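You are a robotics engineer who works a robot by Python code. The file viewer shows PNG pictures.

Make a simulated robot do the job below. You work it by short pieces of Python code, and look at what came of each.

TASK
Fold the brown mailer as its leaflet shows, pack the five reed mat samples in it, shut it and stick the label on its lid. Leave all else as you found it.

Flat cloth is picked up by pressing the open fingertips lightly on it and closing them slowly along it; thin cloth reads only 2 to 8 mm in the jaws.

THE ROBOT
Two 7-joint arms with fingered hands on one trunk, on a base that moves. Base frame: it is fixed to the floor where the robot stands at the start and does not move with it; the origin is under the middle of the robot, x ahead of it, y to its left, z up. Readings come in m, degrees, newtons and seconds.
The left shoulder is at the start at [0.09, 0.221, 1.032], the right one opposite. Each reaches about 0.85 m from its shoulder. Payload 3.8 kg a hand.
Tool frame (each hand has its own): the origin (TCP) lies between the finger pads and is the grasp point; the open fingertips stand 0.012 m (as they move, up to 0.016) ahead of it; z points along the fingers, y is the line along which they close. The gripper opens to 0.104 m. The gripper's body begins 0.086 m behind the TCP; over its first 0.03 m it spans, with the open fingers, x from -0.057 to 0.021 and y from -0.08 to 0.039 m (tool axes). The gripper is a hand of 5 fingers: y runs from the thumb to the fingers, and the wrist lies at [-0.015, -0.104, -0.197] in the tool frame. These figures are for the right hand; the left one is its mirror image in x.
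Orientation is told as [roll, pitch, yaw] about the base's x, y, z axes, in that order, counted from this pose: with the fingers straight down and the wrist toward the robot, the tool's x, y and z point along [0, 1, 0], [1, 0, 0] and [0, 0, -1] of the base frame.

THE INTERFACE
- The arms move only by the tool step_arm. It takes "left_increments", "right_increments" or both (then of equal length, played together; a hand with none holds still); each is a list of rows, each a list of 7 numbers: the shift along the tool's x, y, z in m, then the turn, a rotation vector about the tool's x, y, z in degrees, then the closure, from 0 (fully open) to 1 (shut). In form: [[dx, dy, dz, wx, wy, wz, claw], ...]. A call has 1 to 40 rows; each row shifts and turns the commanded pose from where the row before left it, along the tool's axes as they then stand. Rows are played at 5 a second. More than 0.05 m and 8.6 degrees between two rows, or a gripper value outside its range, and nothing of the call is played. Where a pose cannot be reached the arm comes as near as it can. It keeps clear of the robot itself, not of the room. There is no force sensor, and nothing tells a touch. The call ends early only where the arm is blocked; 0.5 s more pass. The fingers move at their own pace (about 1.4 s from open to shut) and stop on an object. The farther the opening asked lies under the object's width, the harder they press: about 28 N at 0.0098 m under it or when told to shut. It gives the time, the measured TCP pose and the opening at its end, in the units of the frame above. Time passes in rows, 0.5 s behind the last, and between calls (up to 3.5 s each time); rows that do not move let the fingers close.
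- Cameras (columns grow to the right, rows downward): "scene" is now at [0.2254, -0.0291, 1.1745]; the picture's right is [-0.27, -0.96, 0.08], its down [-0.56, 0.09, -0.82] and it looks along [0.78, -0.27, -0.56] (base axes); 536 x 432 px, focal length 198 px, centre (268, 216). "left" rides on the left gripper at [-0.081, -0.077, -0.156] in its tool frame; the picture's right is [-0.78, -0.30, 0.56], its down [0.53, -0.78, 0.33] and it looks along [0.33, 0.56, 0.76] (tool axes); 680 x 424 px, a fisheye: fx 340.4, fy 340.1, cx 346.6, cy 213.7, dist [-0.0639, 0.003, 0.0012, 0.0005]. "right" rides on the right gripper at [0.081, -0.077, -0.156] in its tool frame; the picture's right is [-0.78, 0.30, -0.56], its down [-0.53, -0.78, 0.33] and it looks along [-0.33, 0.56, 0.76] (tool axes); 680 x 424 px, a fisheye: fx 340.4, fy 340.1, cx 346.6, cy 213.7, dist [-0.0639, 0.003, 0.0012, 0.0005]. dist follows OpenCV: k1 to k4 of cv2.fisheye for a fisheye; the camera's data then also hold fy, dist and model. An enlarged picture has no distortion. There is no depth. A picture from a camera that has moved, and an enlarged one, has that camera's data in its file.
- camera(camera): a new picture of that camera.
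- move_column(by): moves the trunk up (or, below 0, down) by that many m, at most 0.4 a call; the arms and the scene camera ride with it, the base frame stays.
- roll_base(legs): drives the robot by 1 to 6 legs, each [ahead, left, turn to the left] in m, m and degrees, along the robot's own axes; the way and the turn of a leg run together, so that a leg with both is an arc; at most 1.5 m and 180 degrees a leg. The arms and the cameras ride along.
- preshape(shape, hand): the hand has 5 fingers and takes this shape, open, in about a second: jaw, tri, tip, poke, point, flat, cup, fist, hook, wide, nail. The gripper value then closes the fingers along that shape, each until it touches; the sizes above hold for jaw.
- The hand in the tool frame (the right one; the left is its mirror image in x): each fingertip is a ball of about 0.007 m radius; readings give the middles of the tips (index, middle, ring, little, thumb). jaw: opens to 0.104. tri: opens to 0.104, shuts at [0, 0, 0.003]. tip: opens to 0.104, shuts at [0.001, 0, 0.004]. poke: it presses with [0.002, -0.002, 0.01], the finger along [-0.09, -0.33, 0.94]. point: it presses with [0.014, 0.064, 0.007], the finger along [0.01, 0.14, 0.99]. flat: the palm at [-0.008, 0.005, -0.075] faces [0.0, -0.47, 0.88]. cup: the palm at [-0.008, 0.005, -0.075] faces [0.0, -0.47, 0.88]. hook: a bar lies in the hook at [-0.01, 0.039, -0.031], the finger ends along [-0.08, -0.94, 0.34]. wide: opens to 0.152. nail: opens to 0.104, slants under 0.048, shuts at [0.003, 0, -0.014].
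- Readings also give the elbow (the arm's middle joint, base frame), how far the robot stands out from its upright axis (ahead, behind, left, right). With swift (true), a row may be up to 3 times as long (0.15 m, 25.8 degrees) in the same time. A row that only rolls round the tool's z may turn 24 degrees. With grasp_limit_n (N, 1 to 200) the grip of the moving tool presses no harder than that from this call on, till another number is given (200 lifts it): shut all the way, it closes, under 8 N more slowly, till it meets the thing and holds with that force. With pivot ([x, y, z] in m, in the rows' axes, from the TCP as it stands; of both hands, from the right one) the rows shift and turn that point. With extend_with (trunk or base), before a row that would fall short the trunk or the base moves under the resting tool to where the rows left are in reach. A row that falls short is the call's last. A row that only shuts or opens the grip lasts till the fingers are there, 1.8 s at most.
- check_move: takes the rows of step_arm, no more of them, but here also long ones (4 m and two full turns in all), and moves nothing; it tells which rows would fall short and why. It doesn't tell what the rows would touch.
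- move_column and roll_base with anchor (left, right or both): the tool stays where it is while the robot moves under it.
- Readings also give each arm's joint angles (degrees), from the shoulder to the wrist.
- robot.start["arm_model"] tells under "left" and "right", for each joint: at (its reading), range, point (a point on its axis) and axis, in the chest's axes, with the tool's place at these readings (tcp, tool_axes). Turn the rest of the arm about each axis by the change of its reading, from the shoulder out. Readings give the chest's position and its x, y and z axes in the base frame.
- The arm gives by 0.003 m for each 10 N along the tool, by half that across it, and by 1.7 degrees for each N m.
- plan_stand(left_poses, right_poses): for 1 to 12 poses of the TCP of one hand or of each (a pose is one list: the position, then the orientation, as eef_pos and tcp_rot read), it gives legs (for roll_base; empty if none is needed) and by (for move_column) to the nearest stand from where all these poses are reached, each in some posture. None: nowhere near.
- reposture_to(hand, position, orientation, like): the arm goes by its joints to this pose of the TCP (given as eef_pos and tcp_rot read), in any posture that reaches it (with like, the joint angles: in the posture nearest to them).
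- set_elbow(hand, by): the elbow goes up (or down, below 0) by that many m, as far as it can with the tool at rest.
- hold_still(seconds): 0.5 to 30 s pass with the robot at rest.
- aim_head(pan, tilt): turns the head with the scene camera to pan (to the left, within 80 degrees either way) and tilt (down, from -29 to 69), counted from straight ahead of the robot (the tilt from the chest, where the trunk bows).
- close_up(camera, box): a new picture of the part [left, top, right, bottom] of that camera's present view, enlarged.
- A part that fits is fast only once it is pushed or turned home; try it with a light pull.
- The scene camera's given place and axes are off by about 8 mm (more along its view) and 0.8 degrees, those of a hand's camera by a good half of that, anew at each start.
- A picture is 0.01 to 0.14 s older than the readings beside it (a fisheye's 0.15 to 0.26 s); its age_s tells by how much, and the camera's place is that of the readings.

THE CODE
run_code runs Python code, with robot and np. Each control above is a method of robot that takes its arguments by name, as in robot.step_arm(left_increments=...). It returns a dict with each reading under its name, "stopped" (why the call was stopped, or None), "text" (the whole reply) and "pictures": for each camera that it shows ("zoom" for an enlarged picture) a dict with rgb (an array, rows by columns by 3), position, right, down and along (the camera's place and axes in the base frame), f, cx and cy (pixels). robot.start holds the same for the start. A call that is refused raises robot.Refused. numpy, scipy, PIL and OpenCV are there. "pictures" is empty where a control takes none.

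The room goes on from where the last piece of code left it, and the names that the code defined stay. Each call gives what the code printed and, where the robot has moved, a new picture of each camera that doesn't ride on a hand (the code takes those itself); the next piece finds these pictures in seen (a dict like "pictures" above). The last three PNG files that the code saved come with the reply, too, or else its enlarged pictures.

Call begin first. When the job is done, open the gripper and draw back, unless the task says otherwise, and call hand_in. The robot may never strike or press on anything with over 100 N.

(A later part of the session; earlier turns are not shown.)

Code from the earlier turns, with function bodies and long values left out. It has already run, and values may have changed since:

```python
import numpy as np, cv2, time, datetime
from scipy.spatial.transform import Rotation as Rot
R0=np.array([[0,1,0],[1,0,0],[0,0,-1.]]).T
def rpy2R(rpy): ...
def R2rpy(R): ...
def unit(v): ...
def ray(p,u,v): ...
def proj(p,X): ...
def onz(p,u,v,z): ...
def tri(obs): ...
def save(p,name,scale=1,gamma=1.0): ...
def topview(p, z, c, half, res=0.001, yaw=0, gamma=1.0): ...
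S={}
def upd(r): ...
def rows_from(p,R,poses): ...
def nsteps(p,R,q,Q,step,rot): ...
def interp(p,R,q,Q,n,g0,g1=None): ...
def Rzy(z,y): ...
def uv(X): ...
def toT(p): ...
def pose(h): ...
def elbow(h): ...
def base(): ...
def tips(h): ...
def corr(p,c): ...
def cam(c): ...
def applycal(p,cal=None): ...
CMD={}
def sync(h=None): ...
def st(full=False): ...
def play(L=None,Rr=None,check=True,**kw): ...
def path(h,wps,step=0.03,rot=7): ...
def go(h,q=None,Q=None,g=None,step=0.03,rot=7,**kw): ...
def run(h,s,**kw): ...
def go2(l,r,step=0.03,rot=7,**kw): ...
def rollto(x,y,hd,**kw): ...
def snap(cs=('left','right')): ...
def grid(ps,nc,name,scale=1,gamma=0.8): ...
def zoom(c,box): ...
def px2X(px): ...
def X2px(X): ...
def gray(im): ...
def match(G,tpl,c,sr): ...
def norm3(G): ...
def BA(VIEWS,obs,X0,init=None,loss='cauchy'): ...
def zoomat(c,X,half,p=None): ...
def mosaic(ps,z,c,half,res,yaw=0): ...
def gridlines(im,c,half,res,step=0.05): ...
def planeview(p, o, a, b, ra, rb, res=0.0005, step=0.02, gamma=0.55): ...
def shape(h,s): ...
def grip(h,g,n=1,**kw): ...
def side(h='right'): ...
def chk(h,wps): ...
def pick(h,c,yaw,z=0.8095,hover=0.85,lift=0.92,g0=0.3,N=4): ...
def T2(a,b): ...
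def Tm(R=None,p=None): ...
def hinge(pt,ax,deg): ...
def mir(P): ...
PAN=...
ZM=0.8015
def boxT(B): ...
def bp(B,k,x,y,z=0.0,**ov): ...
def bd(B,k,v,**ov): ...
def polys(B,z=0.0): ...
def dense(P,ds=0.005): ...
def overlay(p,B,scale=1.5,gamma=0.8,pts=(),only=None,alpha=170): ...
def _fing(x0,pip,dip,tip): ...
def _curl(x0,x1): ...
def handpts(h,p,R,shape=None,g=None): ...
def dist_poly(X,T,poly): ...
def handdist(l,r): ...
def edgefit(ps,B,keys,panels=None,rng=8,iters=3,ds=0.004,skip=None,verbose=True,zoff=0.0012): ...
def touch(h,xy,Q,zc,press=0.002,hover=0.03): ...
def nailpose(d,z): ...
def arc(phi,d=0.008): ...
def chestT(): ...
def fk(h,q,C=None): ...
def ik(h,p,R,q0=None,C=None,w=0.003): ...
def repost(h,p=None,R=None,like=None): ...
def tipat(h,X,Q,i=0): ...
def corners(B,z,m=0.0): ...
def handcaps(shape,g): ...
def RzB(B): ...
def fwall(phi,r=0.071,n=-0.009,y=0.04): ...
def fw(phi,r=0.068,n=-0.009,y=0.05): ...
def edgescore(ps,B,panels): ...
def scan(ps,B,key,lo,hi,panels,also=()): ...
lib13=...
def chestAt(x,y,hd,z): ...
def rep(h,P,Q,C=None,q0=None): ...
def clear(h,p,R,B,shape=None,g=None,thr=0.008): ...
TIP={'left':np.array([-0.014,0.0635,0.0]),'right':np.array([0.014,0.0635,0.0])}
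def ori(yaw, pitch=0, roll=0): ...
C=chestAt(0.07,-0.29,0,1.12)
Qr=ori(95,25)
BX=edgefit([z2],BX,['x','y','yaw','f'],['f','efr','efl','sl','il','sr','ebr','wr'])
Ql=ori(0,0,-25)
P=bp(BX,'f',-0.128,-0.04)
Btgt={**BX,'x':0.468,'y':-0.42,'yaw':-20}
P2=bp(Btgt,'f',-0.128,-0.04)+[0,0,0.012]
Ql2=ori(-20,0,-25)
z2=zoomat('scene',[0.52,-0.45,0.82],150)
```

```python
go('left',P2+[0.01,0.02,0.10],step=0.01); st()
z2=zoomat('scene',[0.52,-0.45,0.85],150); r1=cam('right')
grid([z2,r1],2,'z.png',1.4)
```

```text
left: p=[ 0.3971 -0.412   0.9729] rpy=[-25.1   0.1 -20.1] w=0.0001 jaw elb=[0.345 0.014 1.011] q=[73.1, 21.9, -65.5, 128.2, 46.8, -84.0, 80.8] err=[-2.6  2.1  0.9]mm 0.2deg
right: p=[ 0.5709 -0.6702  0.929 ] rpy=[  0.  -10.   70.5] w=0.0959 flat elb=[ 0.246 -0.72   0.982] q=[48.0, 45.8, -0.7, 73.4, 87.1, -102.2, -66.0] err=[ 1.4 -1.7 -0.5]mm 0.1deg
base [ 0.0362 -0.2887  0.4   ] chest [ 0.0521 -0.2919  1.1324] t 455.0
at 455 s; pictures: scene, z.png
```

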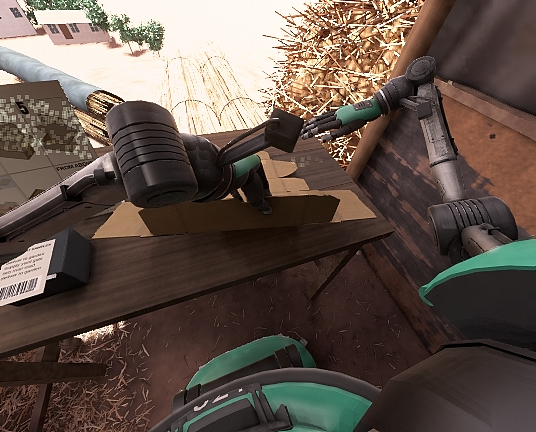

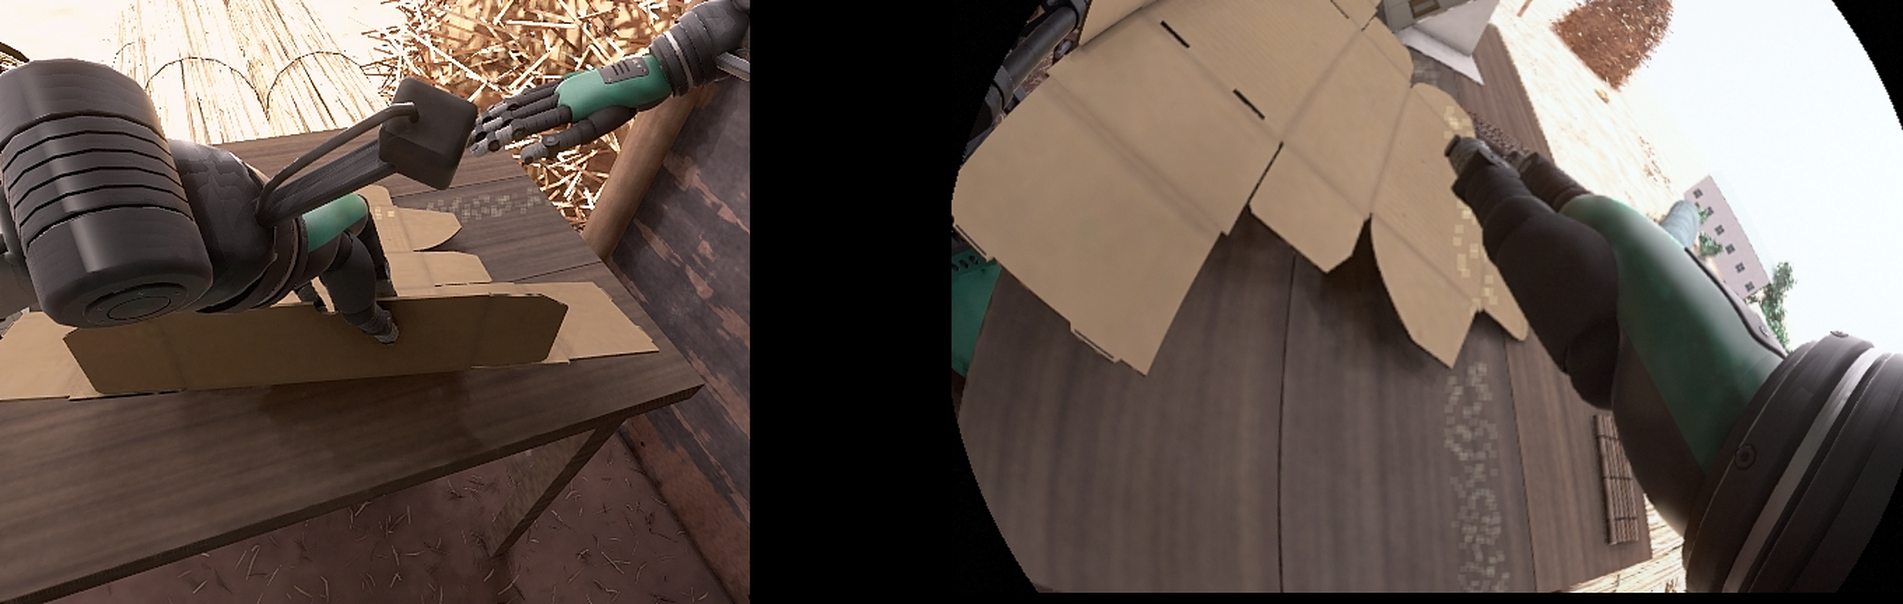

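```python
lib14=r'''
def ptfit(obs,B,keys,prior=0.02):
    from scipy.optimize import least_squares
    sc=np.array([0.001 if k in'xyz' else 0.5 for k in keys]); x0=np.array([B.get(k,ZM if k=='z' else 0) for k in keys],float)
    def f(x):
        T=boxT({**B,**dict(zip(keys,x0+x*sc))})
        return np.concatenate([proj(p,(T[k]@np.array([a,b,0,1]))[:3])-np.array(uv) for p,k,a,b,uv in obs]+[x*prior])
    s=least_squares(f,np.zeros(len(keys))); B={**B,**{k:float(v) for k,v in zip(keys,x0+s.x*sc)}}
    print('ptfit',{k:round(B[k],4 if k in'xyz' else 1) for k in keys},np.round(s.fun[:2*len(obs)],1)); return B
'''
open('lib.py','a').write(lib14); exec(lib14)
obs=[(r1,'base',-0.0365,-0.109,(160,25)),(r1,'base',0.0365,-0.109,(212,75)),(r1,'ir',0.063,-0.286,(138.6,268)),(r1,'sr',0.0705,-0.199,(197,168.6)),(r1,'ebr',0.134,-0.177,(267,195)),(r1,'wr',0.253,-0.178,(357,263)),(r1,'lid',0.2855,-0.104,(376,221)),
(z2,'efr',-0.077,-0.177,(550/1.4,358/1.4)),(z2,'efr',-0.134,-0.177,(568/1.4,304/1.4)),(z2,'efl',-0.134,0.177,(64/1.4,335/1.4)),(z2,'efl',-0.077,0.177,(93/1.4,388/1.4)),(z2,'ir',-0.063,-0.286,(659/1.4,349/1.4)),(z2,'wr',0.253,-0.178,(457/1.4,212/1.4))]
B2=ptfit(obs,{**BX,'x':0.47,'y':-0.38,'yaw':-12,'pitch':15,'z':0.89},['x','y','z','yaw','pitch','roll','f','b','lid','sr','tr'])
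B2=edgefit([z2,r1],B2,['x','y','z','yaw','pitch','roll','f','b','lid','sr','tr'],['f','efr','efl','sr','ir','ebr','wr'])
for k,x,y in[('b',0.07,-0.11),('b',0.11,-0.11),('b',0.152,-0.11),('ebr',0.134,-0.177),('wr',0.21,-0.178),('lid',0.285,-0.1),('tuck',0.36,-0.08),('ir',0.063,-0.286)]: print(k,x,bp(B2,k,x,y))
grid([overlay(z2,B2,1.4),overlay(r1,B2,1.4)],2,'z.png',1,1)
```

```text
ptfit {'x': 0.4635, 'y': -0.3856, 'z': 0.8931, 'yaw': -11.9, 'pitch': 18.1, 'roll': 0.1, 'f': 77.6, 'b': 4.0, 'lid': -0.5, 'sr': 0.1, 'tr': 0.0} [-1.  -1.4 -0.4 -0.3 -0.2  0.1 -0.3 -0.4  0.4 -0.3 -0.7 -0.3  1.7  0.3 -2.3 -1.5  0.1  1.   0.1 -0.4  3.  -0.3  0.  -0.2 -2.3  1.7]
fit {'x': 0.4628, 'y': -0.3859, 'z': 0.8908, 'yaw': -11.9, 'pitch': 16.9, 'roll': -0.6, 'f': 80.8, 'b': 1.0, 'lid': 2.3, 'sr': -0.6, 'tr': -0.5} inl 0.87 564
b 0.07 [ 0.506  -0.5074  0.8716]
b 0.11 [ 0.5436 -0.5153  0.8607]
b 0.152 [ 0.5831 -0.5237  0.8492]
ebr 0.134 [ 0.5526 -0.5857  0.8549]
wr 0.21 [ 0.6245 -0.6018  0.8364]
lid 0.285 [ 0.7117 -0.5405  0.818 ]
tuck 0.36 [ 0.7871 -0.5359  0.8003]
ir 0.063 [ 0.463  -0.6782  0.8732]
at 455 s; pictures: z.png
```

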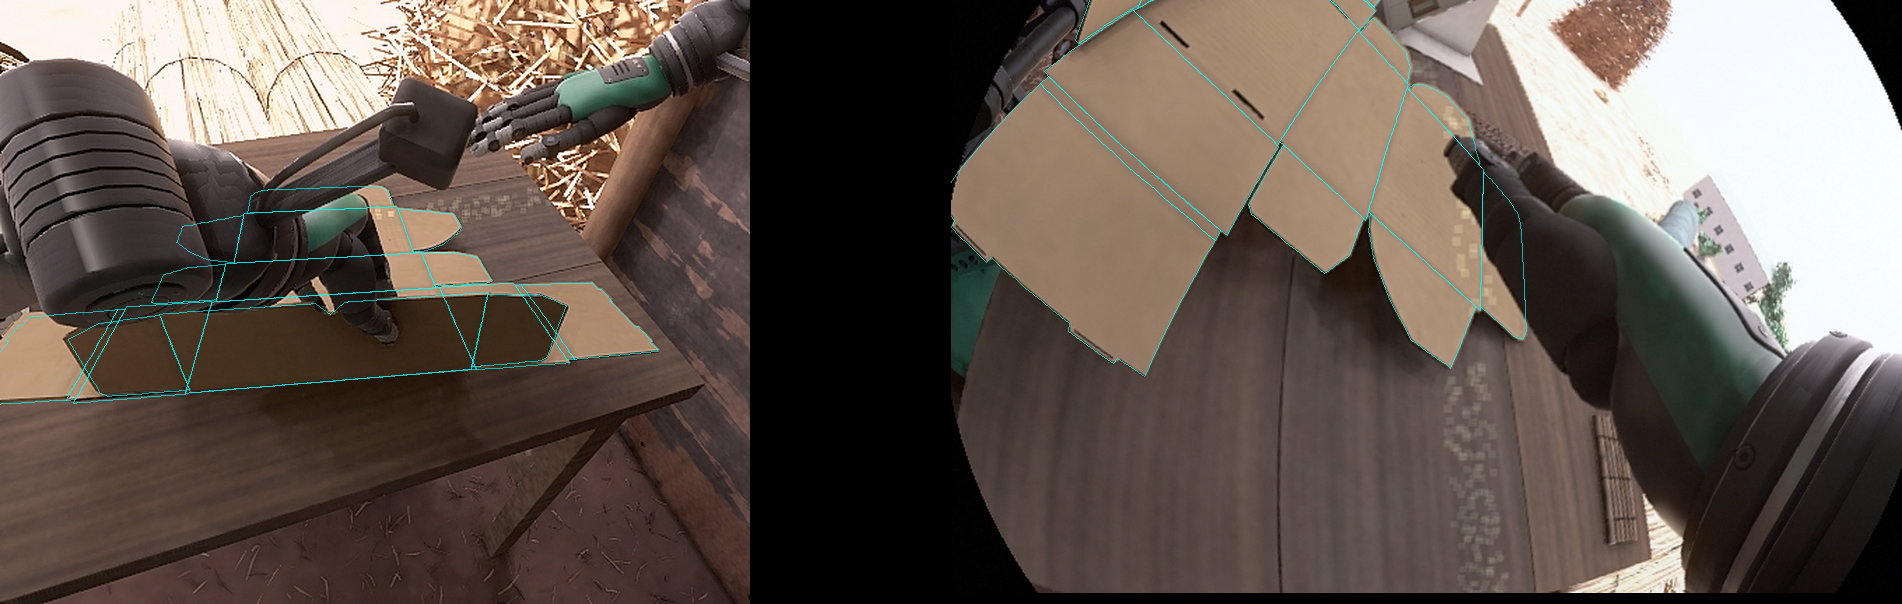

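```python
go('left',CMD['left'][0]+[0.0,0.0,0.045],step=0.01); st()
go('right',[0.55,-0.76,0.93],ori(78,20)); shape('right','point'); sync('right')
z2=zoomat('scene',[0.52,-0.45,0.85],150); r1=cam('right')
B3=ptfit([(r1,k,a,b,proj(r1,X)) for k,a,b,X in[('f',-0.128,-0.04,bp(B2,'f',-0.128,-0.04)+[0,0,0.045])]]+[(z2,k,a,b,proj(z2,X)) for k,a,b,X in[('f',-0.128,-0.04,bp(B2,'f',-0.128,-0.04)+[0,0,0.045])]],B2,['z'])
B3={**B3,'pitch':23.3,'z':0.927,'x':0.462,'f':77}
for rng in(14,8): B3=edgefit([z2,r1],B3,['x','y','z','yaw','pitch','roll','f','b','lid'],['f','efr','efl','sr','ir','ebr','wr'],rng=rng)
for k,x,y in[('b',0.11,-0.11),('b',0.152,-0.11),('ebr',0.134,-0.177),('wr',0.21,-0.178),('tuck',0.36,-0.08),('ir',0.063,-0.286)]: print(k,x,bp(B3,k,x,y))
grid([overlay(z2,B3,1.4),overlay(r1,B3,1.4)],2,'z.png',1,1)
```

```text
left: p=[ 0.3991 -0.4121  1.0182] rpy=[-25.1   0.1 -20.1] w=0.0001 jaw elb=[0.357 0.003 1.031] q=[77.4, 19.0, -60.6, 126.9, 52.6, -88.8, 80.8] err=[-0.6  1.9  1.2]mm 0.2deg
right: p=[ 0.571  -0.6701  0.9289] rpy=[  0.  -10.   70.5] w=0.0959 flat elb=[ 0.246 -0.72   0.982] q=[48.0, 45.8, -0.7, 73.4, 87.1, -102.2, -66.0] err=[ 1.4 -1.7 -0.6]mm 0.1deg
base [ 0.0362 -0.2887  0.4   ] chest [ 0.0522 -0.2919  1.1324] t 456.4
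ptfit {'z': 0.9358} [-0.  0. -0.  0.]
fit {'x': 0.46, 'y': -0.385, 'z': 0.9328, 'yaw': -12.8, 'pitch': 22.2, 'roll': -0.2, 'f': 75.2, 'b': -0.9, 'lid': 2.9} inl 0.73 516
fit {'x': 0.4601, 'y': -0.3849, 'z': 0.9327, 'yaw': -12.8, 'pitch': 22.2, 'roll': -0.2, 'f': 75.0, 'b': -0.8, 'lid': 2.9} inl 0.83 494
b 0.11 [ 0.535  -0.5147  0.891 ]
b 0.152 [ 0.5727 -0.5233  0.8746]
ebr 0.134 [ 0.5418 -0.585   0.8819]
wr 0.21 [ 0.6109 -0.6016  0.8549]
tuck 0.36 [ 0.7698 -0.5372  0.8029]
ir 0.063 [ 0.4532 -0.6766  0.9077]
at 459 s; pictures: scene, z.png
```

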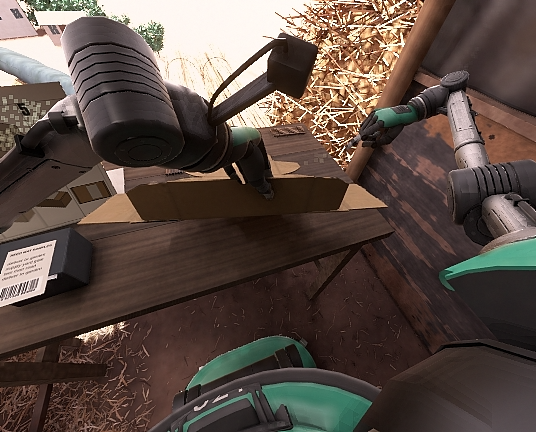

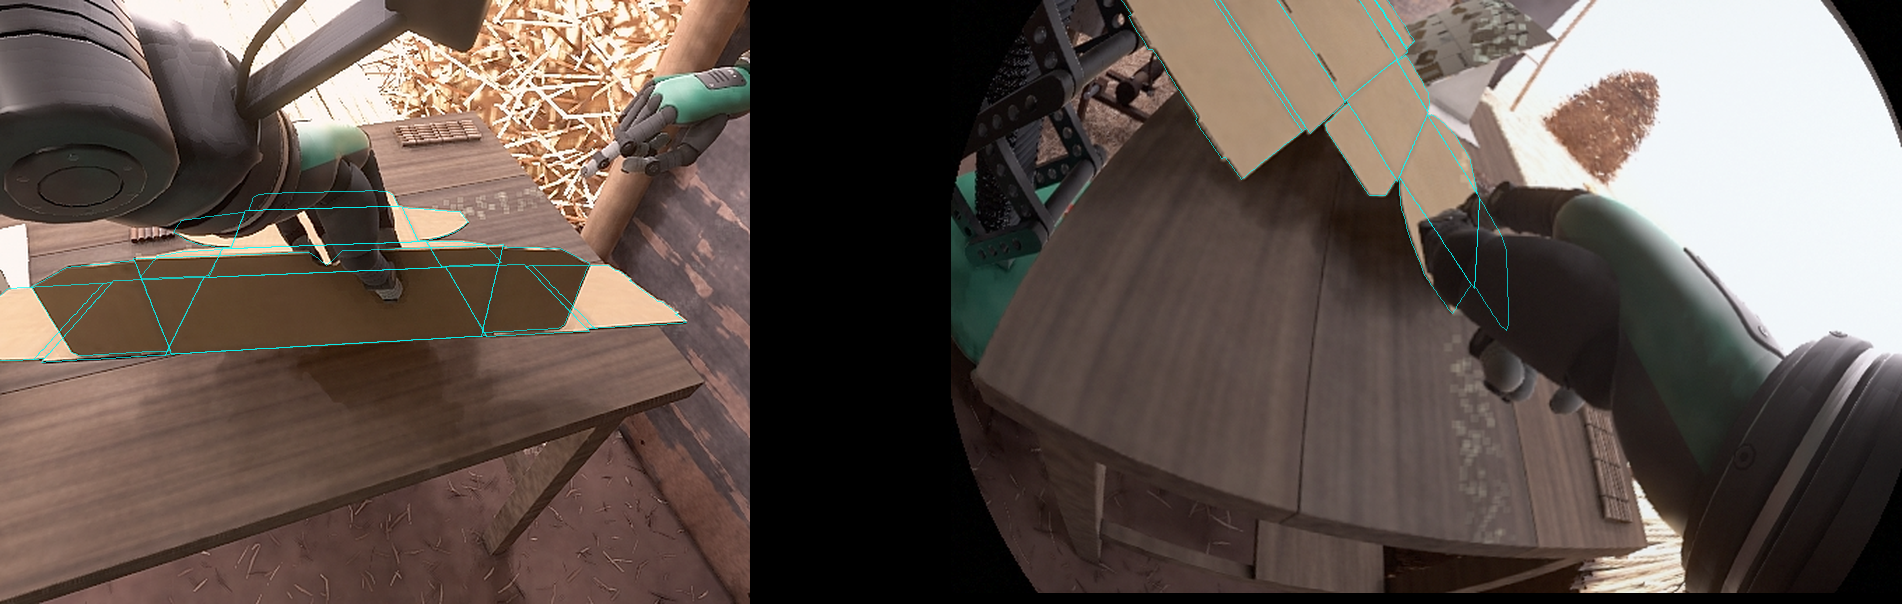

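```python
for pit,roll in[(38,0),(42,0),(42,-10),(42,10)]:
  for x,z in[(0.12,0.825),(0.14,0.825)]:
    Qr=ori(77,pit,roll); X=bp(B3,'b',x,-0.08); X[2]=z; P=X-Qr@TIP['right']
    print(pit,roll,x,clear('right',P,Qr,B3,'point',0))
Qr=ori(77,40,0)
X=bp(B3,'b',0.135,-0.08); X[2]=0.826; Pin=X-Qr@TIP['right']; Pout=Pin+bd(B3,'base',[0,-0.115,0]); Pout[2]=Pin[2]
rep('right',Pin,Qr,q0=S['right_joint angles']); rep('right',Pout,Qr,q0=S['right_joint angles'])
for t in np.linspace(0,1,5): print(t,clear('right',Pout+(Pin-Pout)*t,Qr,B3,'point',0))
print(clear('right',Pout+[0,0,0.06],Qr,B3,'point',0),pose('right')[0],Pout)
chk('right',[(Pout+[0,0,0.06],Qr),(Pout,),(Pin,),(Pin+[0.06,-0.01,0.03],)])
```

```text
38 0 0.12 {'wr': (-13, (-44, 28, -80)), 'ebr': (-1, (-18, 28, -80)), 'table': (7, (-9, 5, -32))}
38 0 0.14 {'wr': (-10, (-44, 17, -85)), 'ebr': (-4, (8, 28, -80)), 'table': (7, (-9, 5, -32))}
42 0 0.12 {'wr': (-11, (-44, 28, -80)), 'ebr': (4, (-18, 28, -80)), 'table': (2, (-9, 5, -32))}
42 0 0.14 {'wr': (-14, (-44, 17, -85)), 'ebr': (2, (8, 28, -80)), 'table': (2, (-9, 5, -32))}
42 -10 0.12 {'wr': (-9, (-46, 30, -71)), 'ebr': (-2, (-18, 28, -80)), 'table': (6, (15, -2, -52))}
42 -10 0.14 {'wr': (-8, (-46, 30, -65)), 'ebr': (2, (8, 28, -80)), 'table': (6, (15, -2, -52))}
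42 10 0.12 {'wr': (-3, (-44, 28, -80)), 'ebr': (6, (8, 28, -80)), 'table': (-6, (-37, 5, -32))}
42 10 0.14 {'wr': (-10, (-44, 28, -80)), 'ebr': (5, (8, 28, -80)), 'table': (-6, (-37, 5, -32))}
right [ 0.567 -0.541  0.785] [ 33  34  -6  62 110 -87 -93]  0.0 elb [ 0.22 -0.67  0.91] wr [ 0.53 -0.75  0.87]
right [ 0.541 -0.653  0.785] [  41   44  -13   42  120  -98 -104]  0.0 elb [ 0.23 -0.71  0.96] wr [ 0.51 -0.86  0.87]
0.0 {'table': (5, (-9, 5, -32))}
0.25 {'table': (5, (-9, 5, -32))}
0.5 {'table': (5, (-9, 5, -32))}
0.75 {'wr': (-4, (-46, 30, -65)), 'ebr': (6, (8, 28, -80)), 'table': (5, (-9, 5, -32))}
1.0 {'wr': (-12, (-44, 17, -85)), 'ebr': (-1, (8, 28, -80)), 'table': (5, (-9, 5, -32))}
{} [ 0.5516 -0.7607  0.9274] [ 0.5415 -0.6533  0.7852]
every row is in reach
at 459 s; pictures: scene
```

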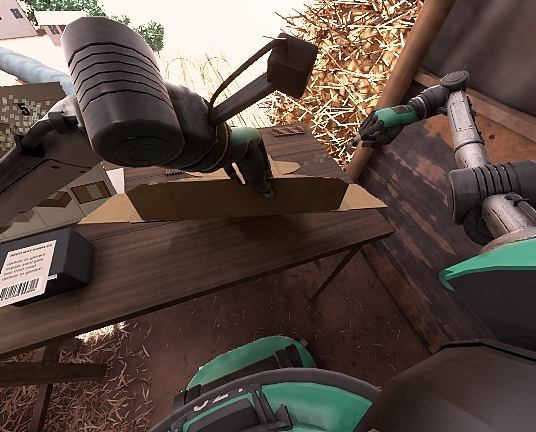

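```python
go('left',CMD['left'][0]+[0.005,0.0,0.045],step=0.01)
z2=zoomat('scene',[0.52,-0.45,0.88],170); r1=cam('right')
B4={**B3,'pitch':27.8,'z':0.974,'x':0.463,'f':70}
for rng in(14,8): B4=edgefit([z2,r1],B4,['x','y','z','yaw','pitch','roll','f','b','lid'],['f','efr','efl','sr','ir','ebr','wr'],rng=rng)
Qr=ori(B4['yaw']+90,39,0)
X=bp(B4,'b',0.125,-0.075); X[2]=0.828; Pin=X-Qr@TIP['right']; Pout=Pin+bd(B4,'base',[0,-0.115,0]); Pout[2]=Pin[2]
for t in np.linspace(0,1,5): print(t,clear('right',Pout+(Pin-Pout)*t,Qr,B4,'point',0))
for s_ in path('right',[(Pout+[0,-0.03,0.06],Qr),(Pout,)]): print(clear('right',s_[0],s_[1],B4,'point',0),end=' ')
grid([overlay(z2,B4,1.4),overlay(r1,B4,1.4)],2,'z.png',1,1)
```

```text
fit {'x': 0.461, 'y': -0.3855, 'z': 0.9711, 'yaw': -13.5, 'pitch': 28.2, 'roll': -0.6, 'f': 70.1, 'b': -1.7, 'lid': 3.2} inl 0.78 394
fit {'x': 0.4609, 'y': -0.3856, 'z': 0.9712, 'yaw': -13.5, 'pitch': 28.2, 'roll': -0.6, 'f': 70.1, 'b': -1.8, 'lid': 3.3} inl 0.89 383
0.0 {}
0.25 {}
0.5 {}
0.75 {'wr': (2, (-44, 28, -80))}
1.0 {'wr': (-3, (-44, 28, -80))}
{} {} {} {} {} {} {}
at 460 s; pictures: scene, z.png
```

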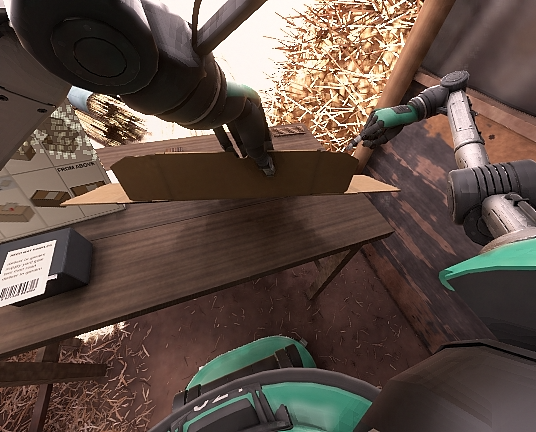

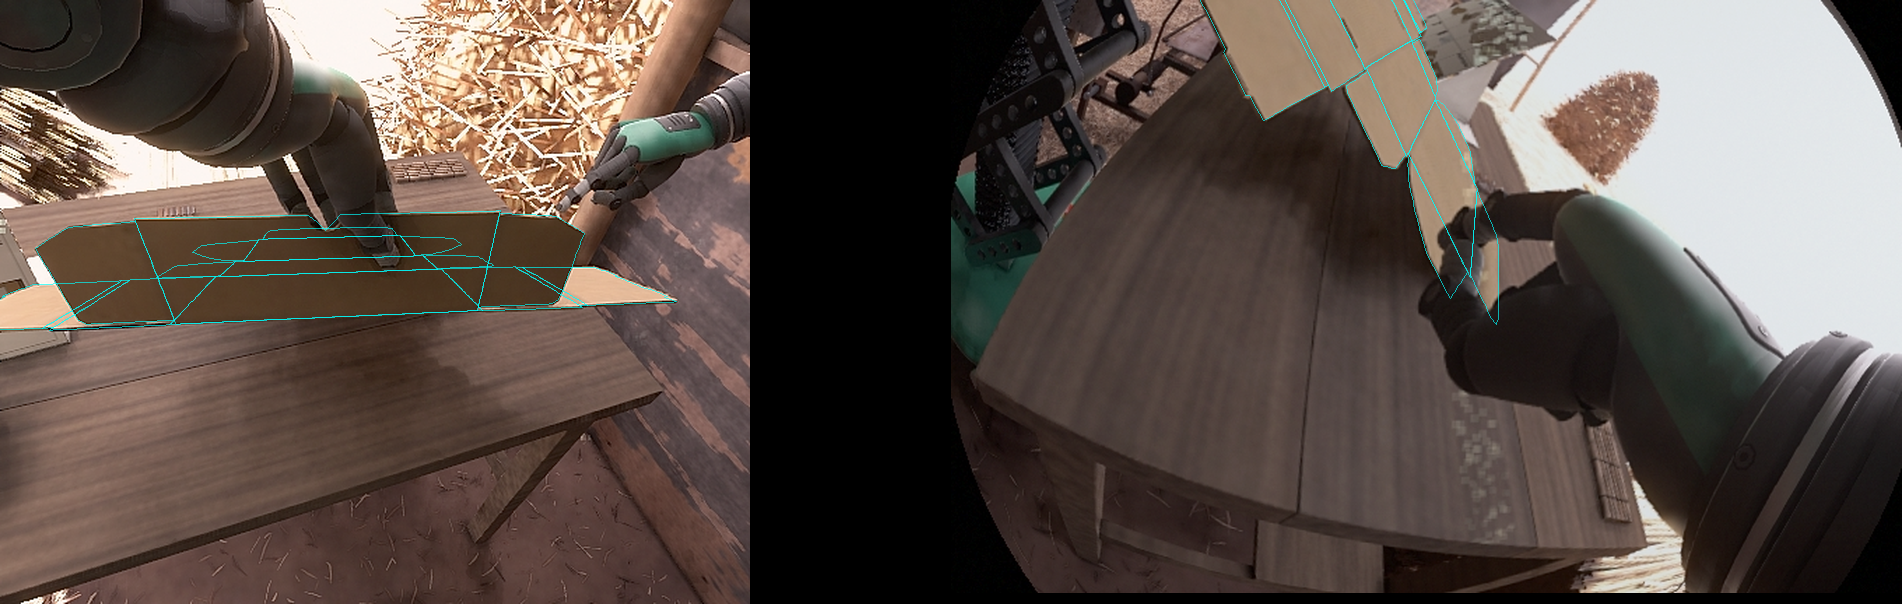

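```python
run('right',path('right',[(Pout+[0,-0.03,0.06],Qr),(Pout+[0,0,0.015],)])); sync('right')
go('right',Pout,step=0.01); go('right',Pin,step=0.012); st()
L0=CMD['left'][0].copy()
go2((L0+[-0.01,0,-0.10],),(Pin+bd(B4,'base',[0.035,0,0])*[1,1,0]+[0,0,0.0],),step=0.01); st()
z2=zoomat('scene',[0.52,-0.45,0.86],160); r1=cam('right')
grid([z2,r1],2,'z.png',1.4)
```

```text
left: p=[ 0.4025 -0.4121  1.0622] rpy=[-25.1   0.1 -20. ] w=0.0001 jaw elb=[ 0.368 -0.011  1.056] q=[82.0, 16.1, -55.9, 123.6, 58.0, -92.7, 79.9] err=[-2.2  2.   0.2]mm 0.1deg
right: p=[ 0.5525 -0.536   0.7867] rpy=[ -0.1 -39.   76.7] w=0.0 point elb=[ 0.197 -0.663  0.897] q=[27.0, 31.3, 0.9, 70.1, 105.3, -87.1, -88.7] err=[ 0.3 -0.6 -1.3]mm 0.3deg
base [ 0.0362 -0.2887  0.4   ] chest [ 0.0517 -0.2921  1.1318] t 465.6
left: p=[ 0.392  -0.4117  0.9606] rpy=[-25.2  -0.  -20. ] w=0.0001 jaw elb=[0.34  0.016 1.002] q=[70.8, 22.4, -66.9, 129.5, 44.0, -83.3, 81.3] err=[-2.6  2.3 -1.4]mm 0.2deg
right: p=[ 0.5809 -0.5426  0.7879] rpy=[ -0.3 -39.2  76.6] w=0.0 point elb=[ 0.233 -0.656  0.911] q=[35.4, 30.2, -1.6, 59.1, 103.8, -89.2, -92.0] err=[-1.3 -0.  -0.1]mm 0.0deg
base [ 0.0362 -0.2887  0.4   ] chest [ 0.0514 -0.2923  1.1324] t 468.2
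at 468 s; pictures: scene, z.png
```

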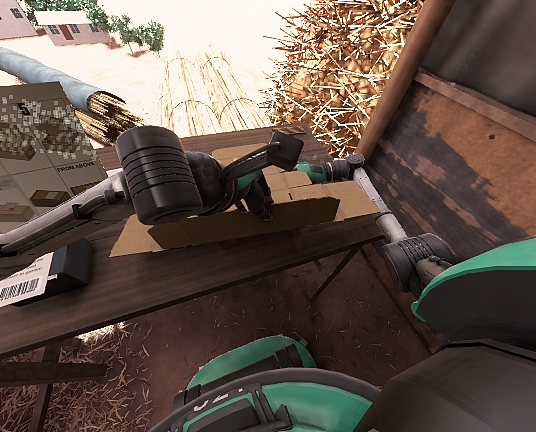

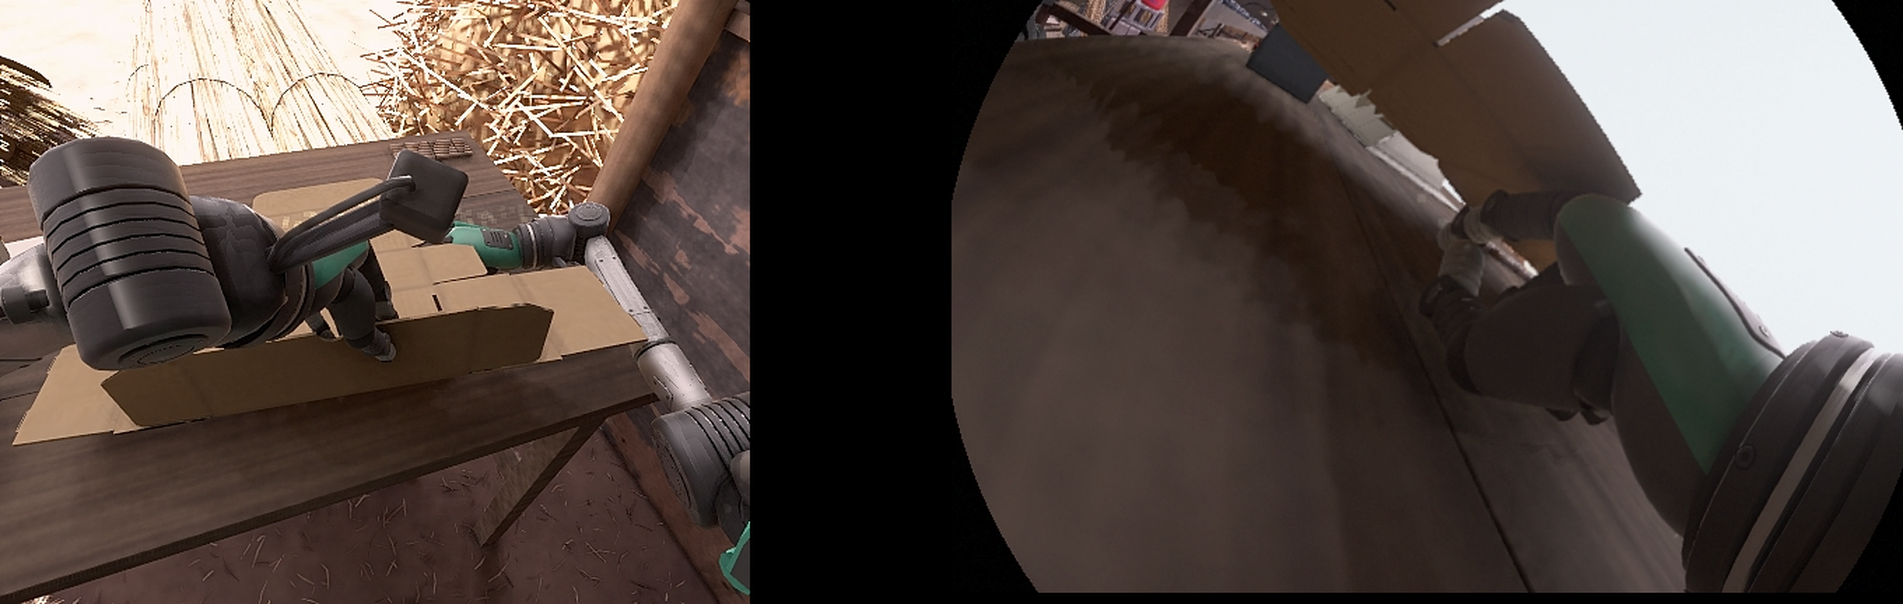

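```python
fx=bd(B4,'base',[1,0,0])*[1,1,0]; fx=unit(fx)
L0=CMD['left'][0].copy(); R1=CMD['right'][0].copy()
go2(([0.39,-0.414,0.90],),(R1+fx*0.035,),step=0.008)
go2(([0.39,-0.414,0.866],),(R1+fx*0.04,),step=0.006); st()
z2=zoomat('scene',[0.52,-0.45,0.84],150); r1=cam('right'); l1=cam('left')
grid([z2,r1,l1],2,'z.png',1.2)
```

```text
left: p=[ 0.3869 -0.4105  0.8651] rpy=[-25.1   0.1 -19.9] w=0.0001 jaw elb=[0.309 0.036 0.967] q=[62.7, 26.8, -77.1, 127.7, 30.7, -72.8, 81.8] err=[-3.1  3.5 -0.9]mm 0.2deg
right: p=[ 0.6202 -0.5528  0.7868] rpy=[ -0.3 -39.2  76.6] w=0.0962 point elb=[ 0.282 -0.647  0.944] q=[49.7, 28.0, -5.3, 39.3, 100.5, -92.1, -98.9] err=[-0.8 -0.9 -1.2]mm 0.0deg
base [ 0.0362 -0.2887  0.4   ] chest [ 0.0516 -0.2924  1.1327] t 472.0
at 472 s; pictures: scene, z.png
```

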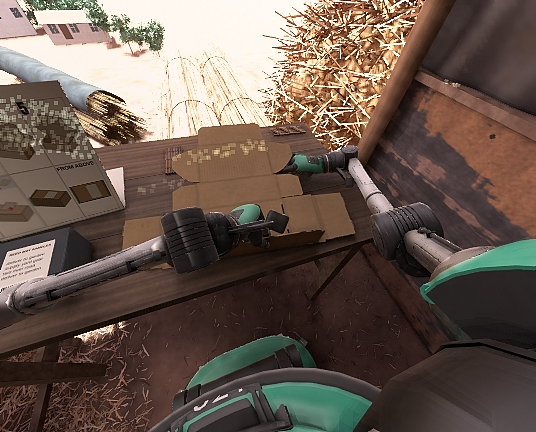

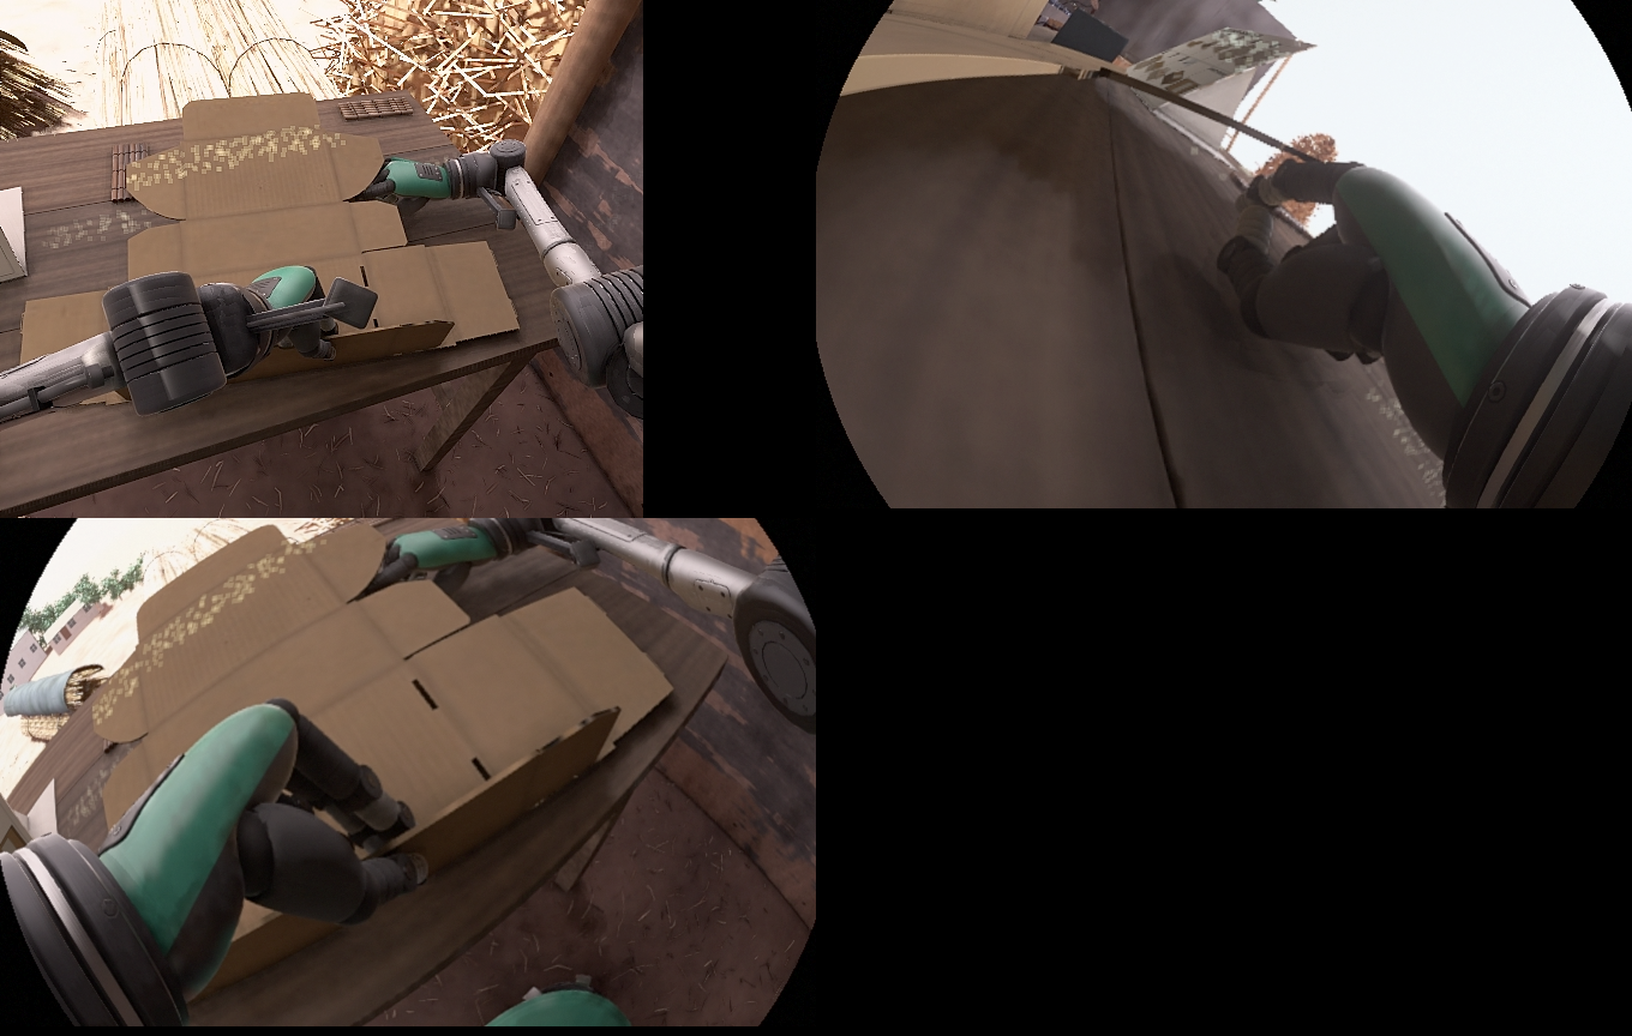

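```python
go('left',[0.39,-0.414,0.861],step=0.003)
grip('left',0.6); go('left',CMD['left'][0]+[0,0,0.07],step=0.02); go('left',[0.42,-0.20,0.97],ori(-60,0,0))
z2=zoomat('scene',[0.52,-0.45,0.84],150); l1=cam('left')
grid([z2,l1],2,'z.png',1.4); print(tips('right')[0])
```

```text
[ 0.6177 -0.5013  0.8265]
at 478 s; pictures: scene, z.png
```

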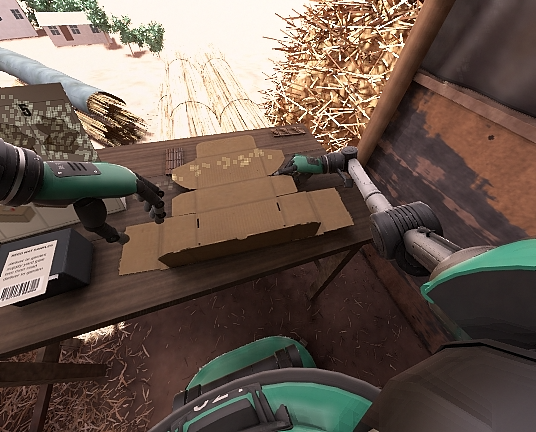

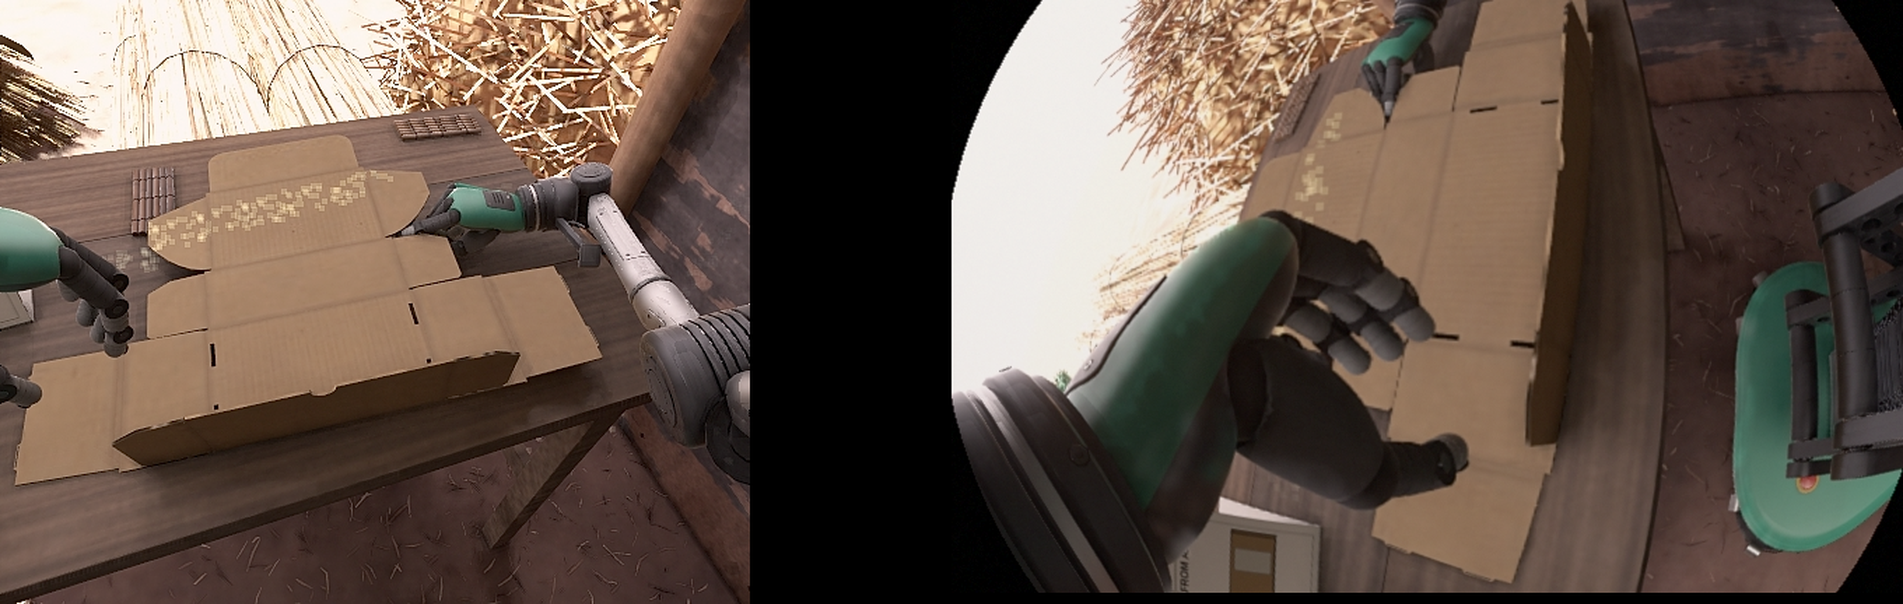

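```python
k=1.4
obs=[(z2,'base',0.0365,0.109,(213/k,355/k)),(z2,'base',0.0365,-0.109,(413/k,313/k)),(z2,'il',-0.063,0.286,(17/k,484/k)),(z2,'ir',-0.063,-0.286,(600/k,358/k)),(z2,'ir',0.063,-0.286,(555/k,266/k)),(z2,'efl',-0.134,0.177,(113/k,444/k)),(z2,'efr',-0.134,-0.177,(521/k,353/k)),(z2,'lid',0.2855,0.104,(207/k,193/k)),(z2,'wr',0.253,-0.178,(421/k,172/k)),(z2,'wl',0.253,0.178,(149/k,219/k)),
(l1,'base',0.0365,-0.109,((1484-952)/k,110/k)),(l1,'il',0.063,0.286,((1373-952)/k,538/k)),(l1,'il',-0.063,0.286,((1511-952)/k,583/k)),(l1,'efl',-0.134,0.177,((1528-952)/k,445/k))]
keys=['x','y','z','yaw','pitch','roll','f','b','lid']
B5=ptfit(obs,{**BX,'x':0.46,'y':-0.38,'yaw':-6,'pitch':-5,'z':0.81},keys)
B5=edgefit([z2,l1],B5,keys+['wr','ebr','tuck'],['f','efr','efl','sr','ir','sl','il','ebr','ebl','wr','wl','tuck'])
T=boxT(B5); print('tip in wall frame',(np.linalg.inv(T['b'])@[*tips('right')[0],1])[:3])
grid([overlay(z2,B5,1.4,pts=tips('right')),overlay(l1,B5,1.4,pts=tips('right'))],2,'z.png',1,1)
```

```text
ptfit {'x': 0.4711, 'y': -0.3707, 'z': 0.824, 'yaw': -5.7, 'pitch': -4.9, 'roll': -4.6, 'f': 87.9, 'b': 3.5, 'lid': -6.7} [-2.6 -1.2 -1.6  0.8 -1.2  0.8 -0.   0.8 -2.1  0.8 -5.6 -0.1 -2.4  2.8 -0.8 -0.1 -0.4  1.7 -1.8 -0.2 -2.6 -3.8  1.9 -5.6  2.  -5.1 -0.6 -3.2]
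fit {'x': 0.4704, 'y': -0.3726, 'z': 0.8231, 'yaw': -5.5, 'pitch': -3.8, 'roll': -4.6, 'f': 87.4, 'b': 0.8, 'lid': -0.3, 'wr': 3.6, 'ebr': -4.9, 'tuck': 2.2} inl 0.66 1094
tip in wall frame [ 0.1587 -0.113  -0.0175]
at 478 s; pictures: z.png
```

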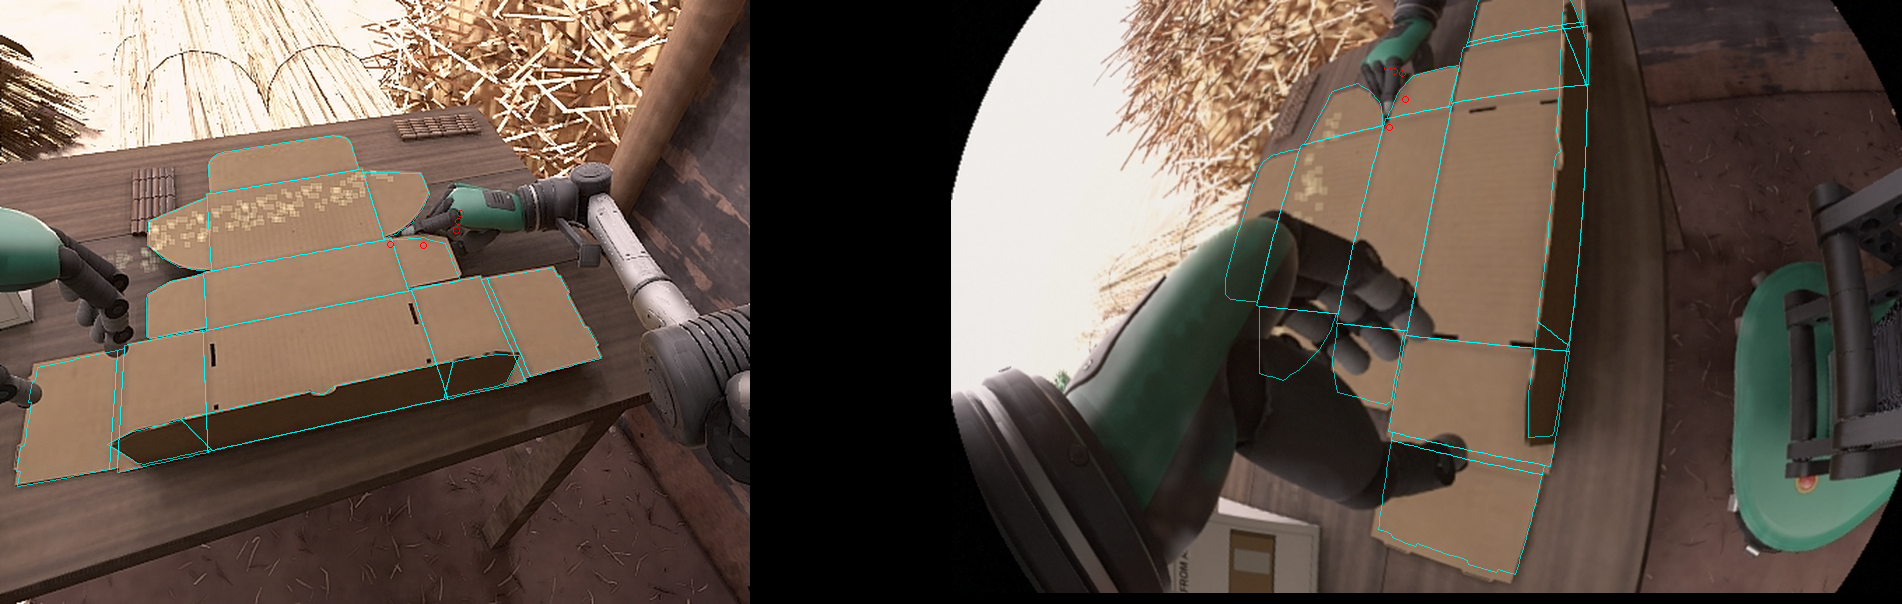

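```python
shape('left','wide'); print(S['left_fingertips'])
Bf={**BX,'x':0.470,'y':-0.3726,'yaw':-5.5,'b':30}
# left hand: fingers to the right, leaning a little toward the robot
Ql=ori(-95.5,0,8); FTl=np.array(S['left_fingertips'])
print((FTl@Ql.T)[:,2], Ql[:,2])
zc=0.8105-(FTl@Ql.T)[[0,1,4],2].min()
Pl=bp(Bf,'base',0.0,0.0); Pl[2]=zc; print(Pl)
rep('left',Pl,Ql,q0=S['left_joint angles'])
print(clear('left',Pl,Ql,{**Bf,'b':85,'lid':15},'wide',0,thr=0.03))
go('left',Pl+[0,0.01,0.12],Ql); go('left',Pl+[0,0,0.05],step=0.02); sync()
fy=bd(Bf,'base',[0,1,0]); R1=CMD['right'][0].copy()
go2((Pl+[0,0,0.026],),(R1+fy*0.008,),step=0.006)
go2((Pl+[0,0,-0.006],),(R1+fy*0.03+[0,0,0.006],),step=0.005); st(); print(tips('left'))
z2=zoomat('scene',[0.52,-0.45,0.84],150); l1=cam('left'); r1=cam('right')
grid([z2,l1,r1],2,'z.png',1.2)
```

```text
[[-0.0063, 0.0801, -0.012], [0.0109, 0.0815, -0.0118], [0.0265, 0.0811, -0.0133], [0.0448, 0.0737, -0.0332], [0.0009, -0.0833, -0.0137]]
[0.011  0.0132 0.0169 0.0391 0.0137] [ 0.1385 -0.0133 -0.9903]
[ 0.47   -0.3726  0.7995]
left [ 0.47  -0.373  0.799] [ 68  25 -76 100  73 -58 -31]  0.0 elb [0.33 0.03 0.99] wr [ 0.47 -0.27  1.  ]
{'base': (-2, (-6, 84, -10)), 'b': (26, (43, 82, -32)), 'lid': (12, (15, -104, -197)), 'tuck': (13, (15, -104, -197)), 'wl': (12, (15, -104, -197)), 'sl': (24, (0, -85, -10)), 'sr': (25, (-6, 84, -10)), 'table': (1, (-6, 84, -10))}
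left: p=[ 0.4734 -0.3721  0.7973] rpy=[  8.2  -0.7 -95. ] w=0.1517 wide elb=[0.323 0.029 0.986] q=[67.2, 25.6, -75.5, 99.3, 73.3, -57.0, -32.4] err=[3.4 0.5 3.8]mm 0.8deg
right: p=[ 0.6218 -0.5242  0.7922] rpy=[  0.  -39.1  76.3] w=0.0962 point elb=[ 0.275 -0.637  0.934] q=[46.5, 26.2, -5.2, 46.3, 100.0, -89.0, -94.7] err=[-1.1 -1.2 -0.7]mm 0.3deg
base [ 0.0362 -0.2887  0.4   ] chest [ 0.0524 -0.2918  1.133 ] t 485.4
[[ 0.4591 -0.4529  0.8113]
 [ 0.4757 -0.4557  0.8138]
 [ 0.4914 -0.4575  0.8195]
 [ 0.5055 -0.4523  0.8415]
 [ 0.4783 -0.2878  0.8116]]
at 485 s; pictures: scene, z.png
```

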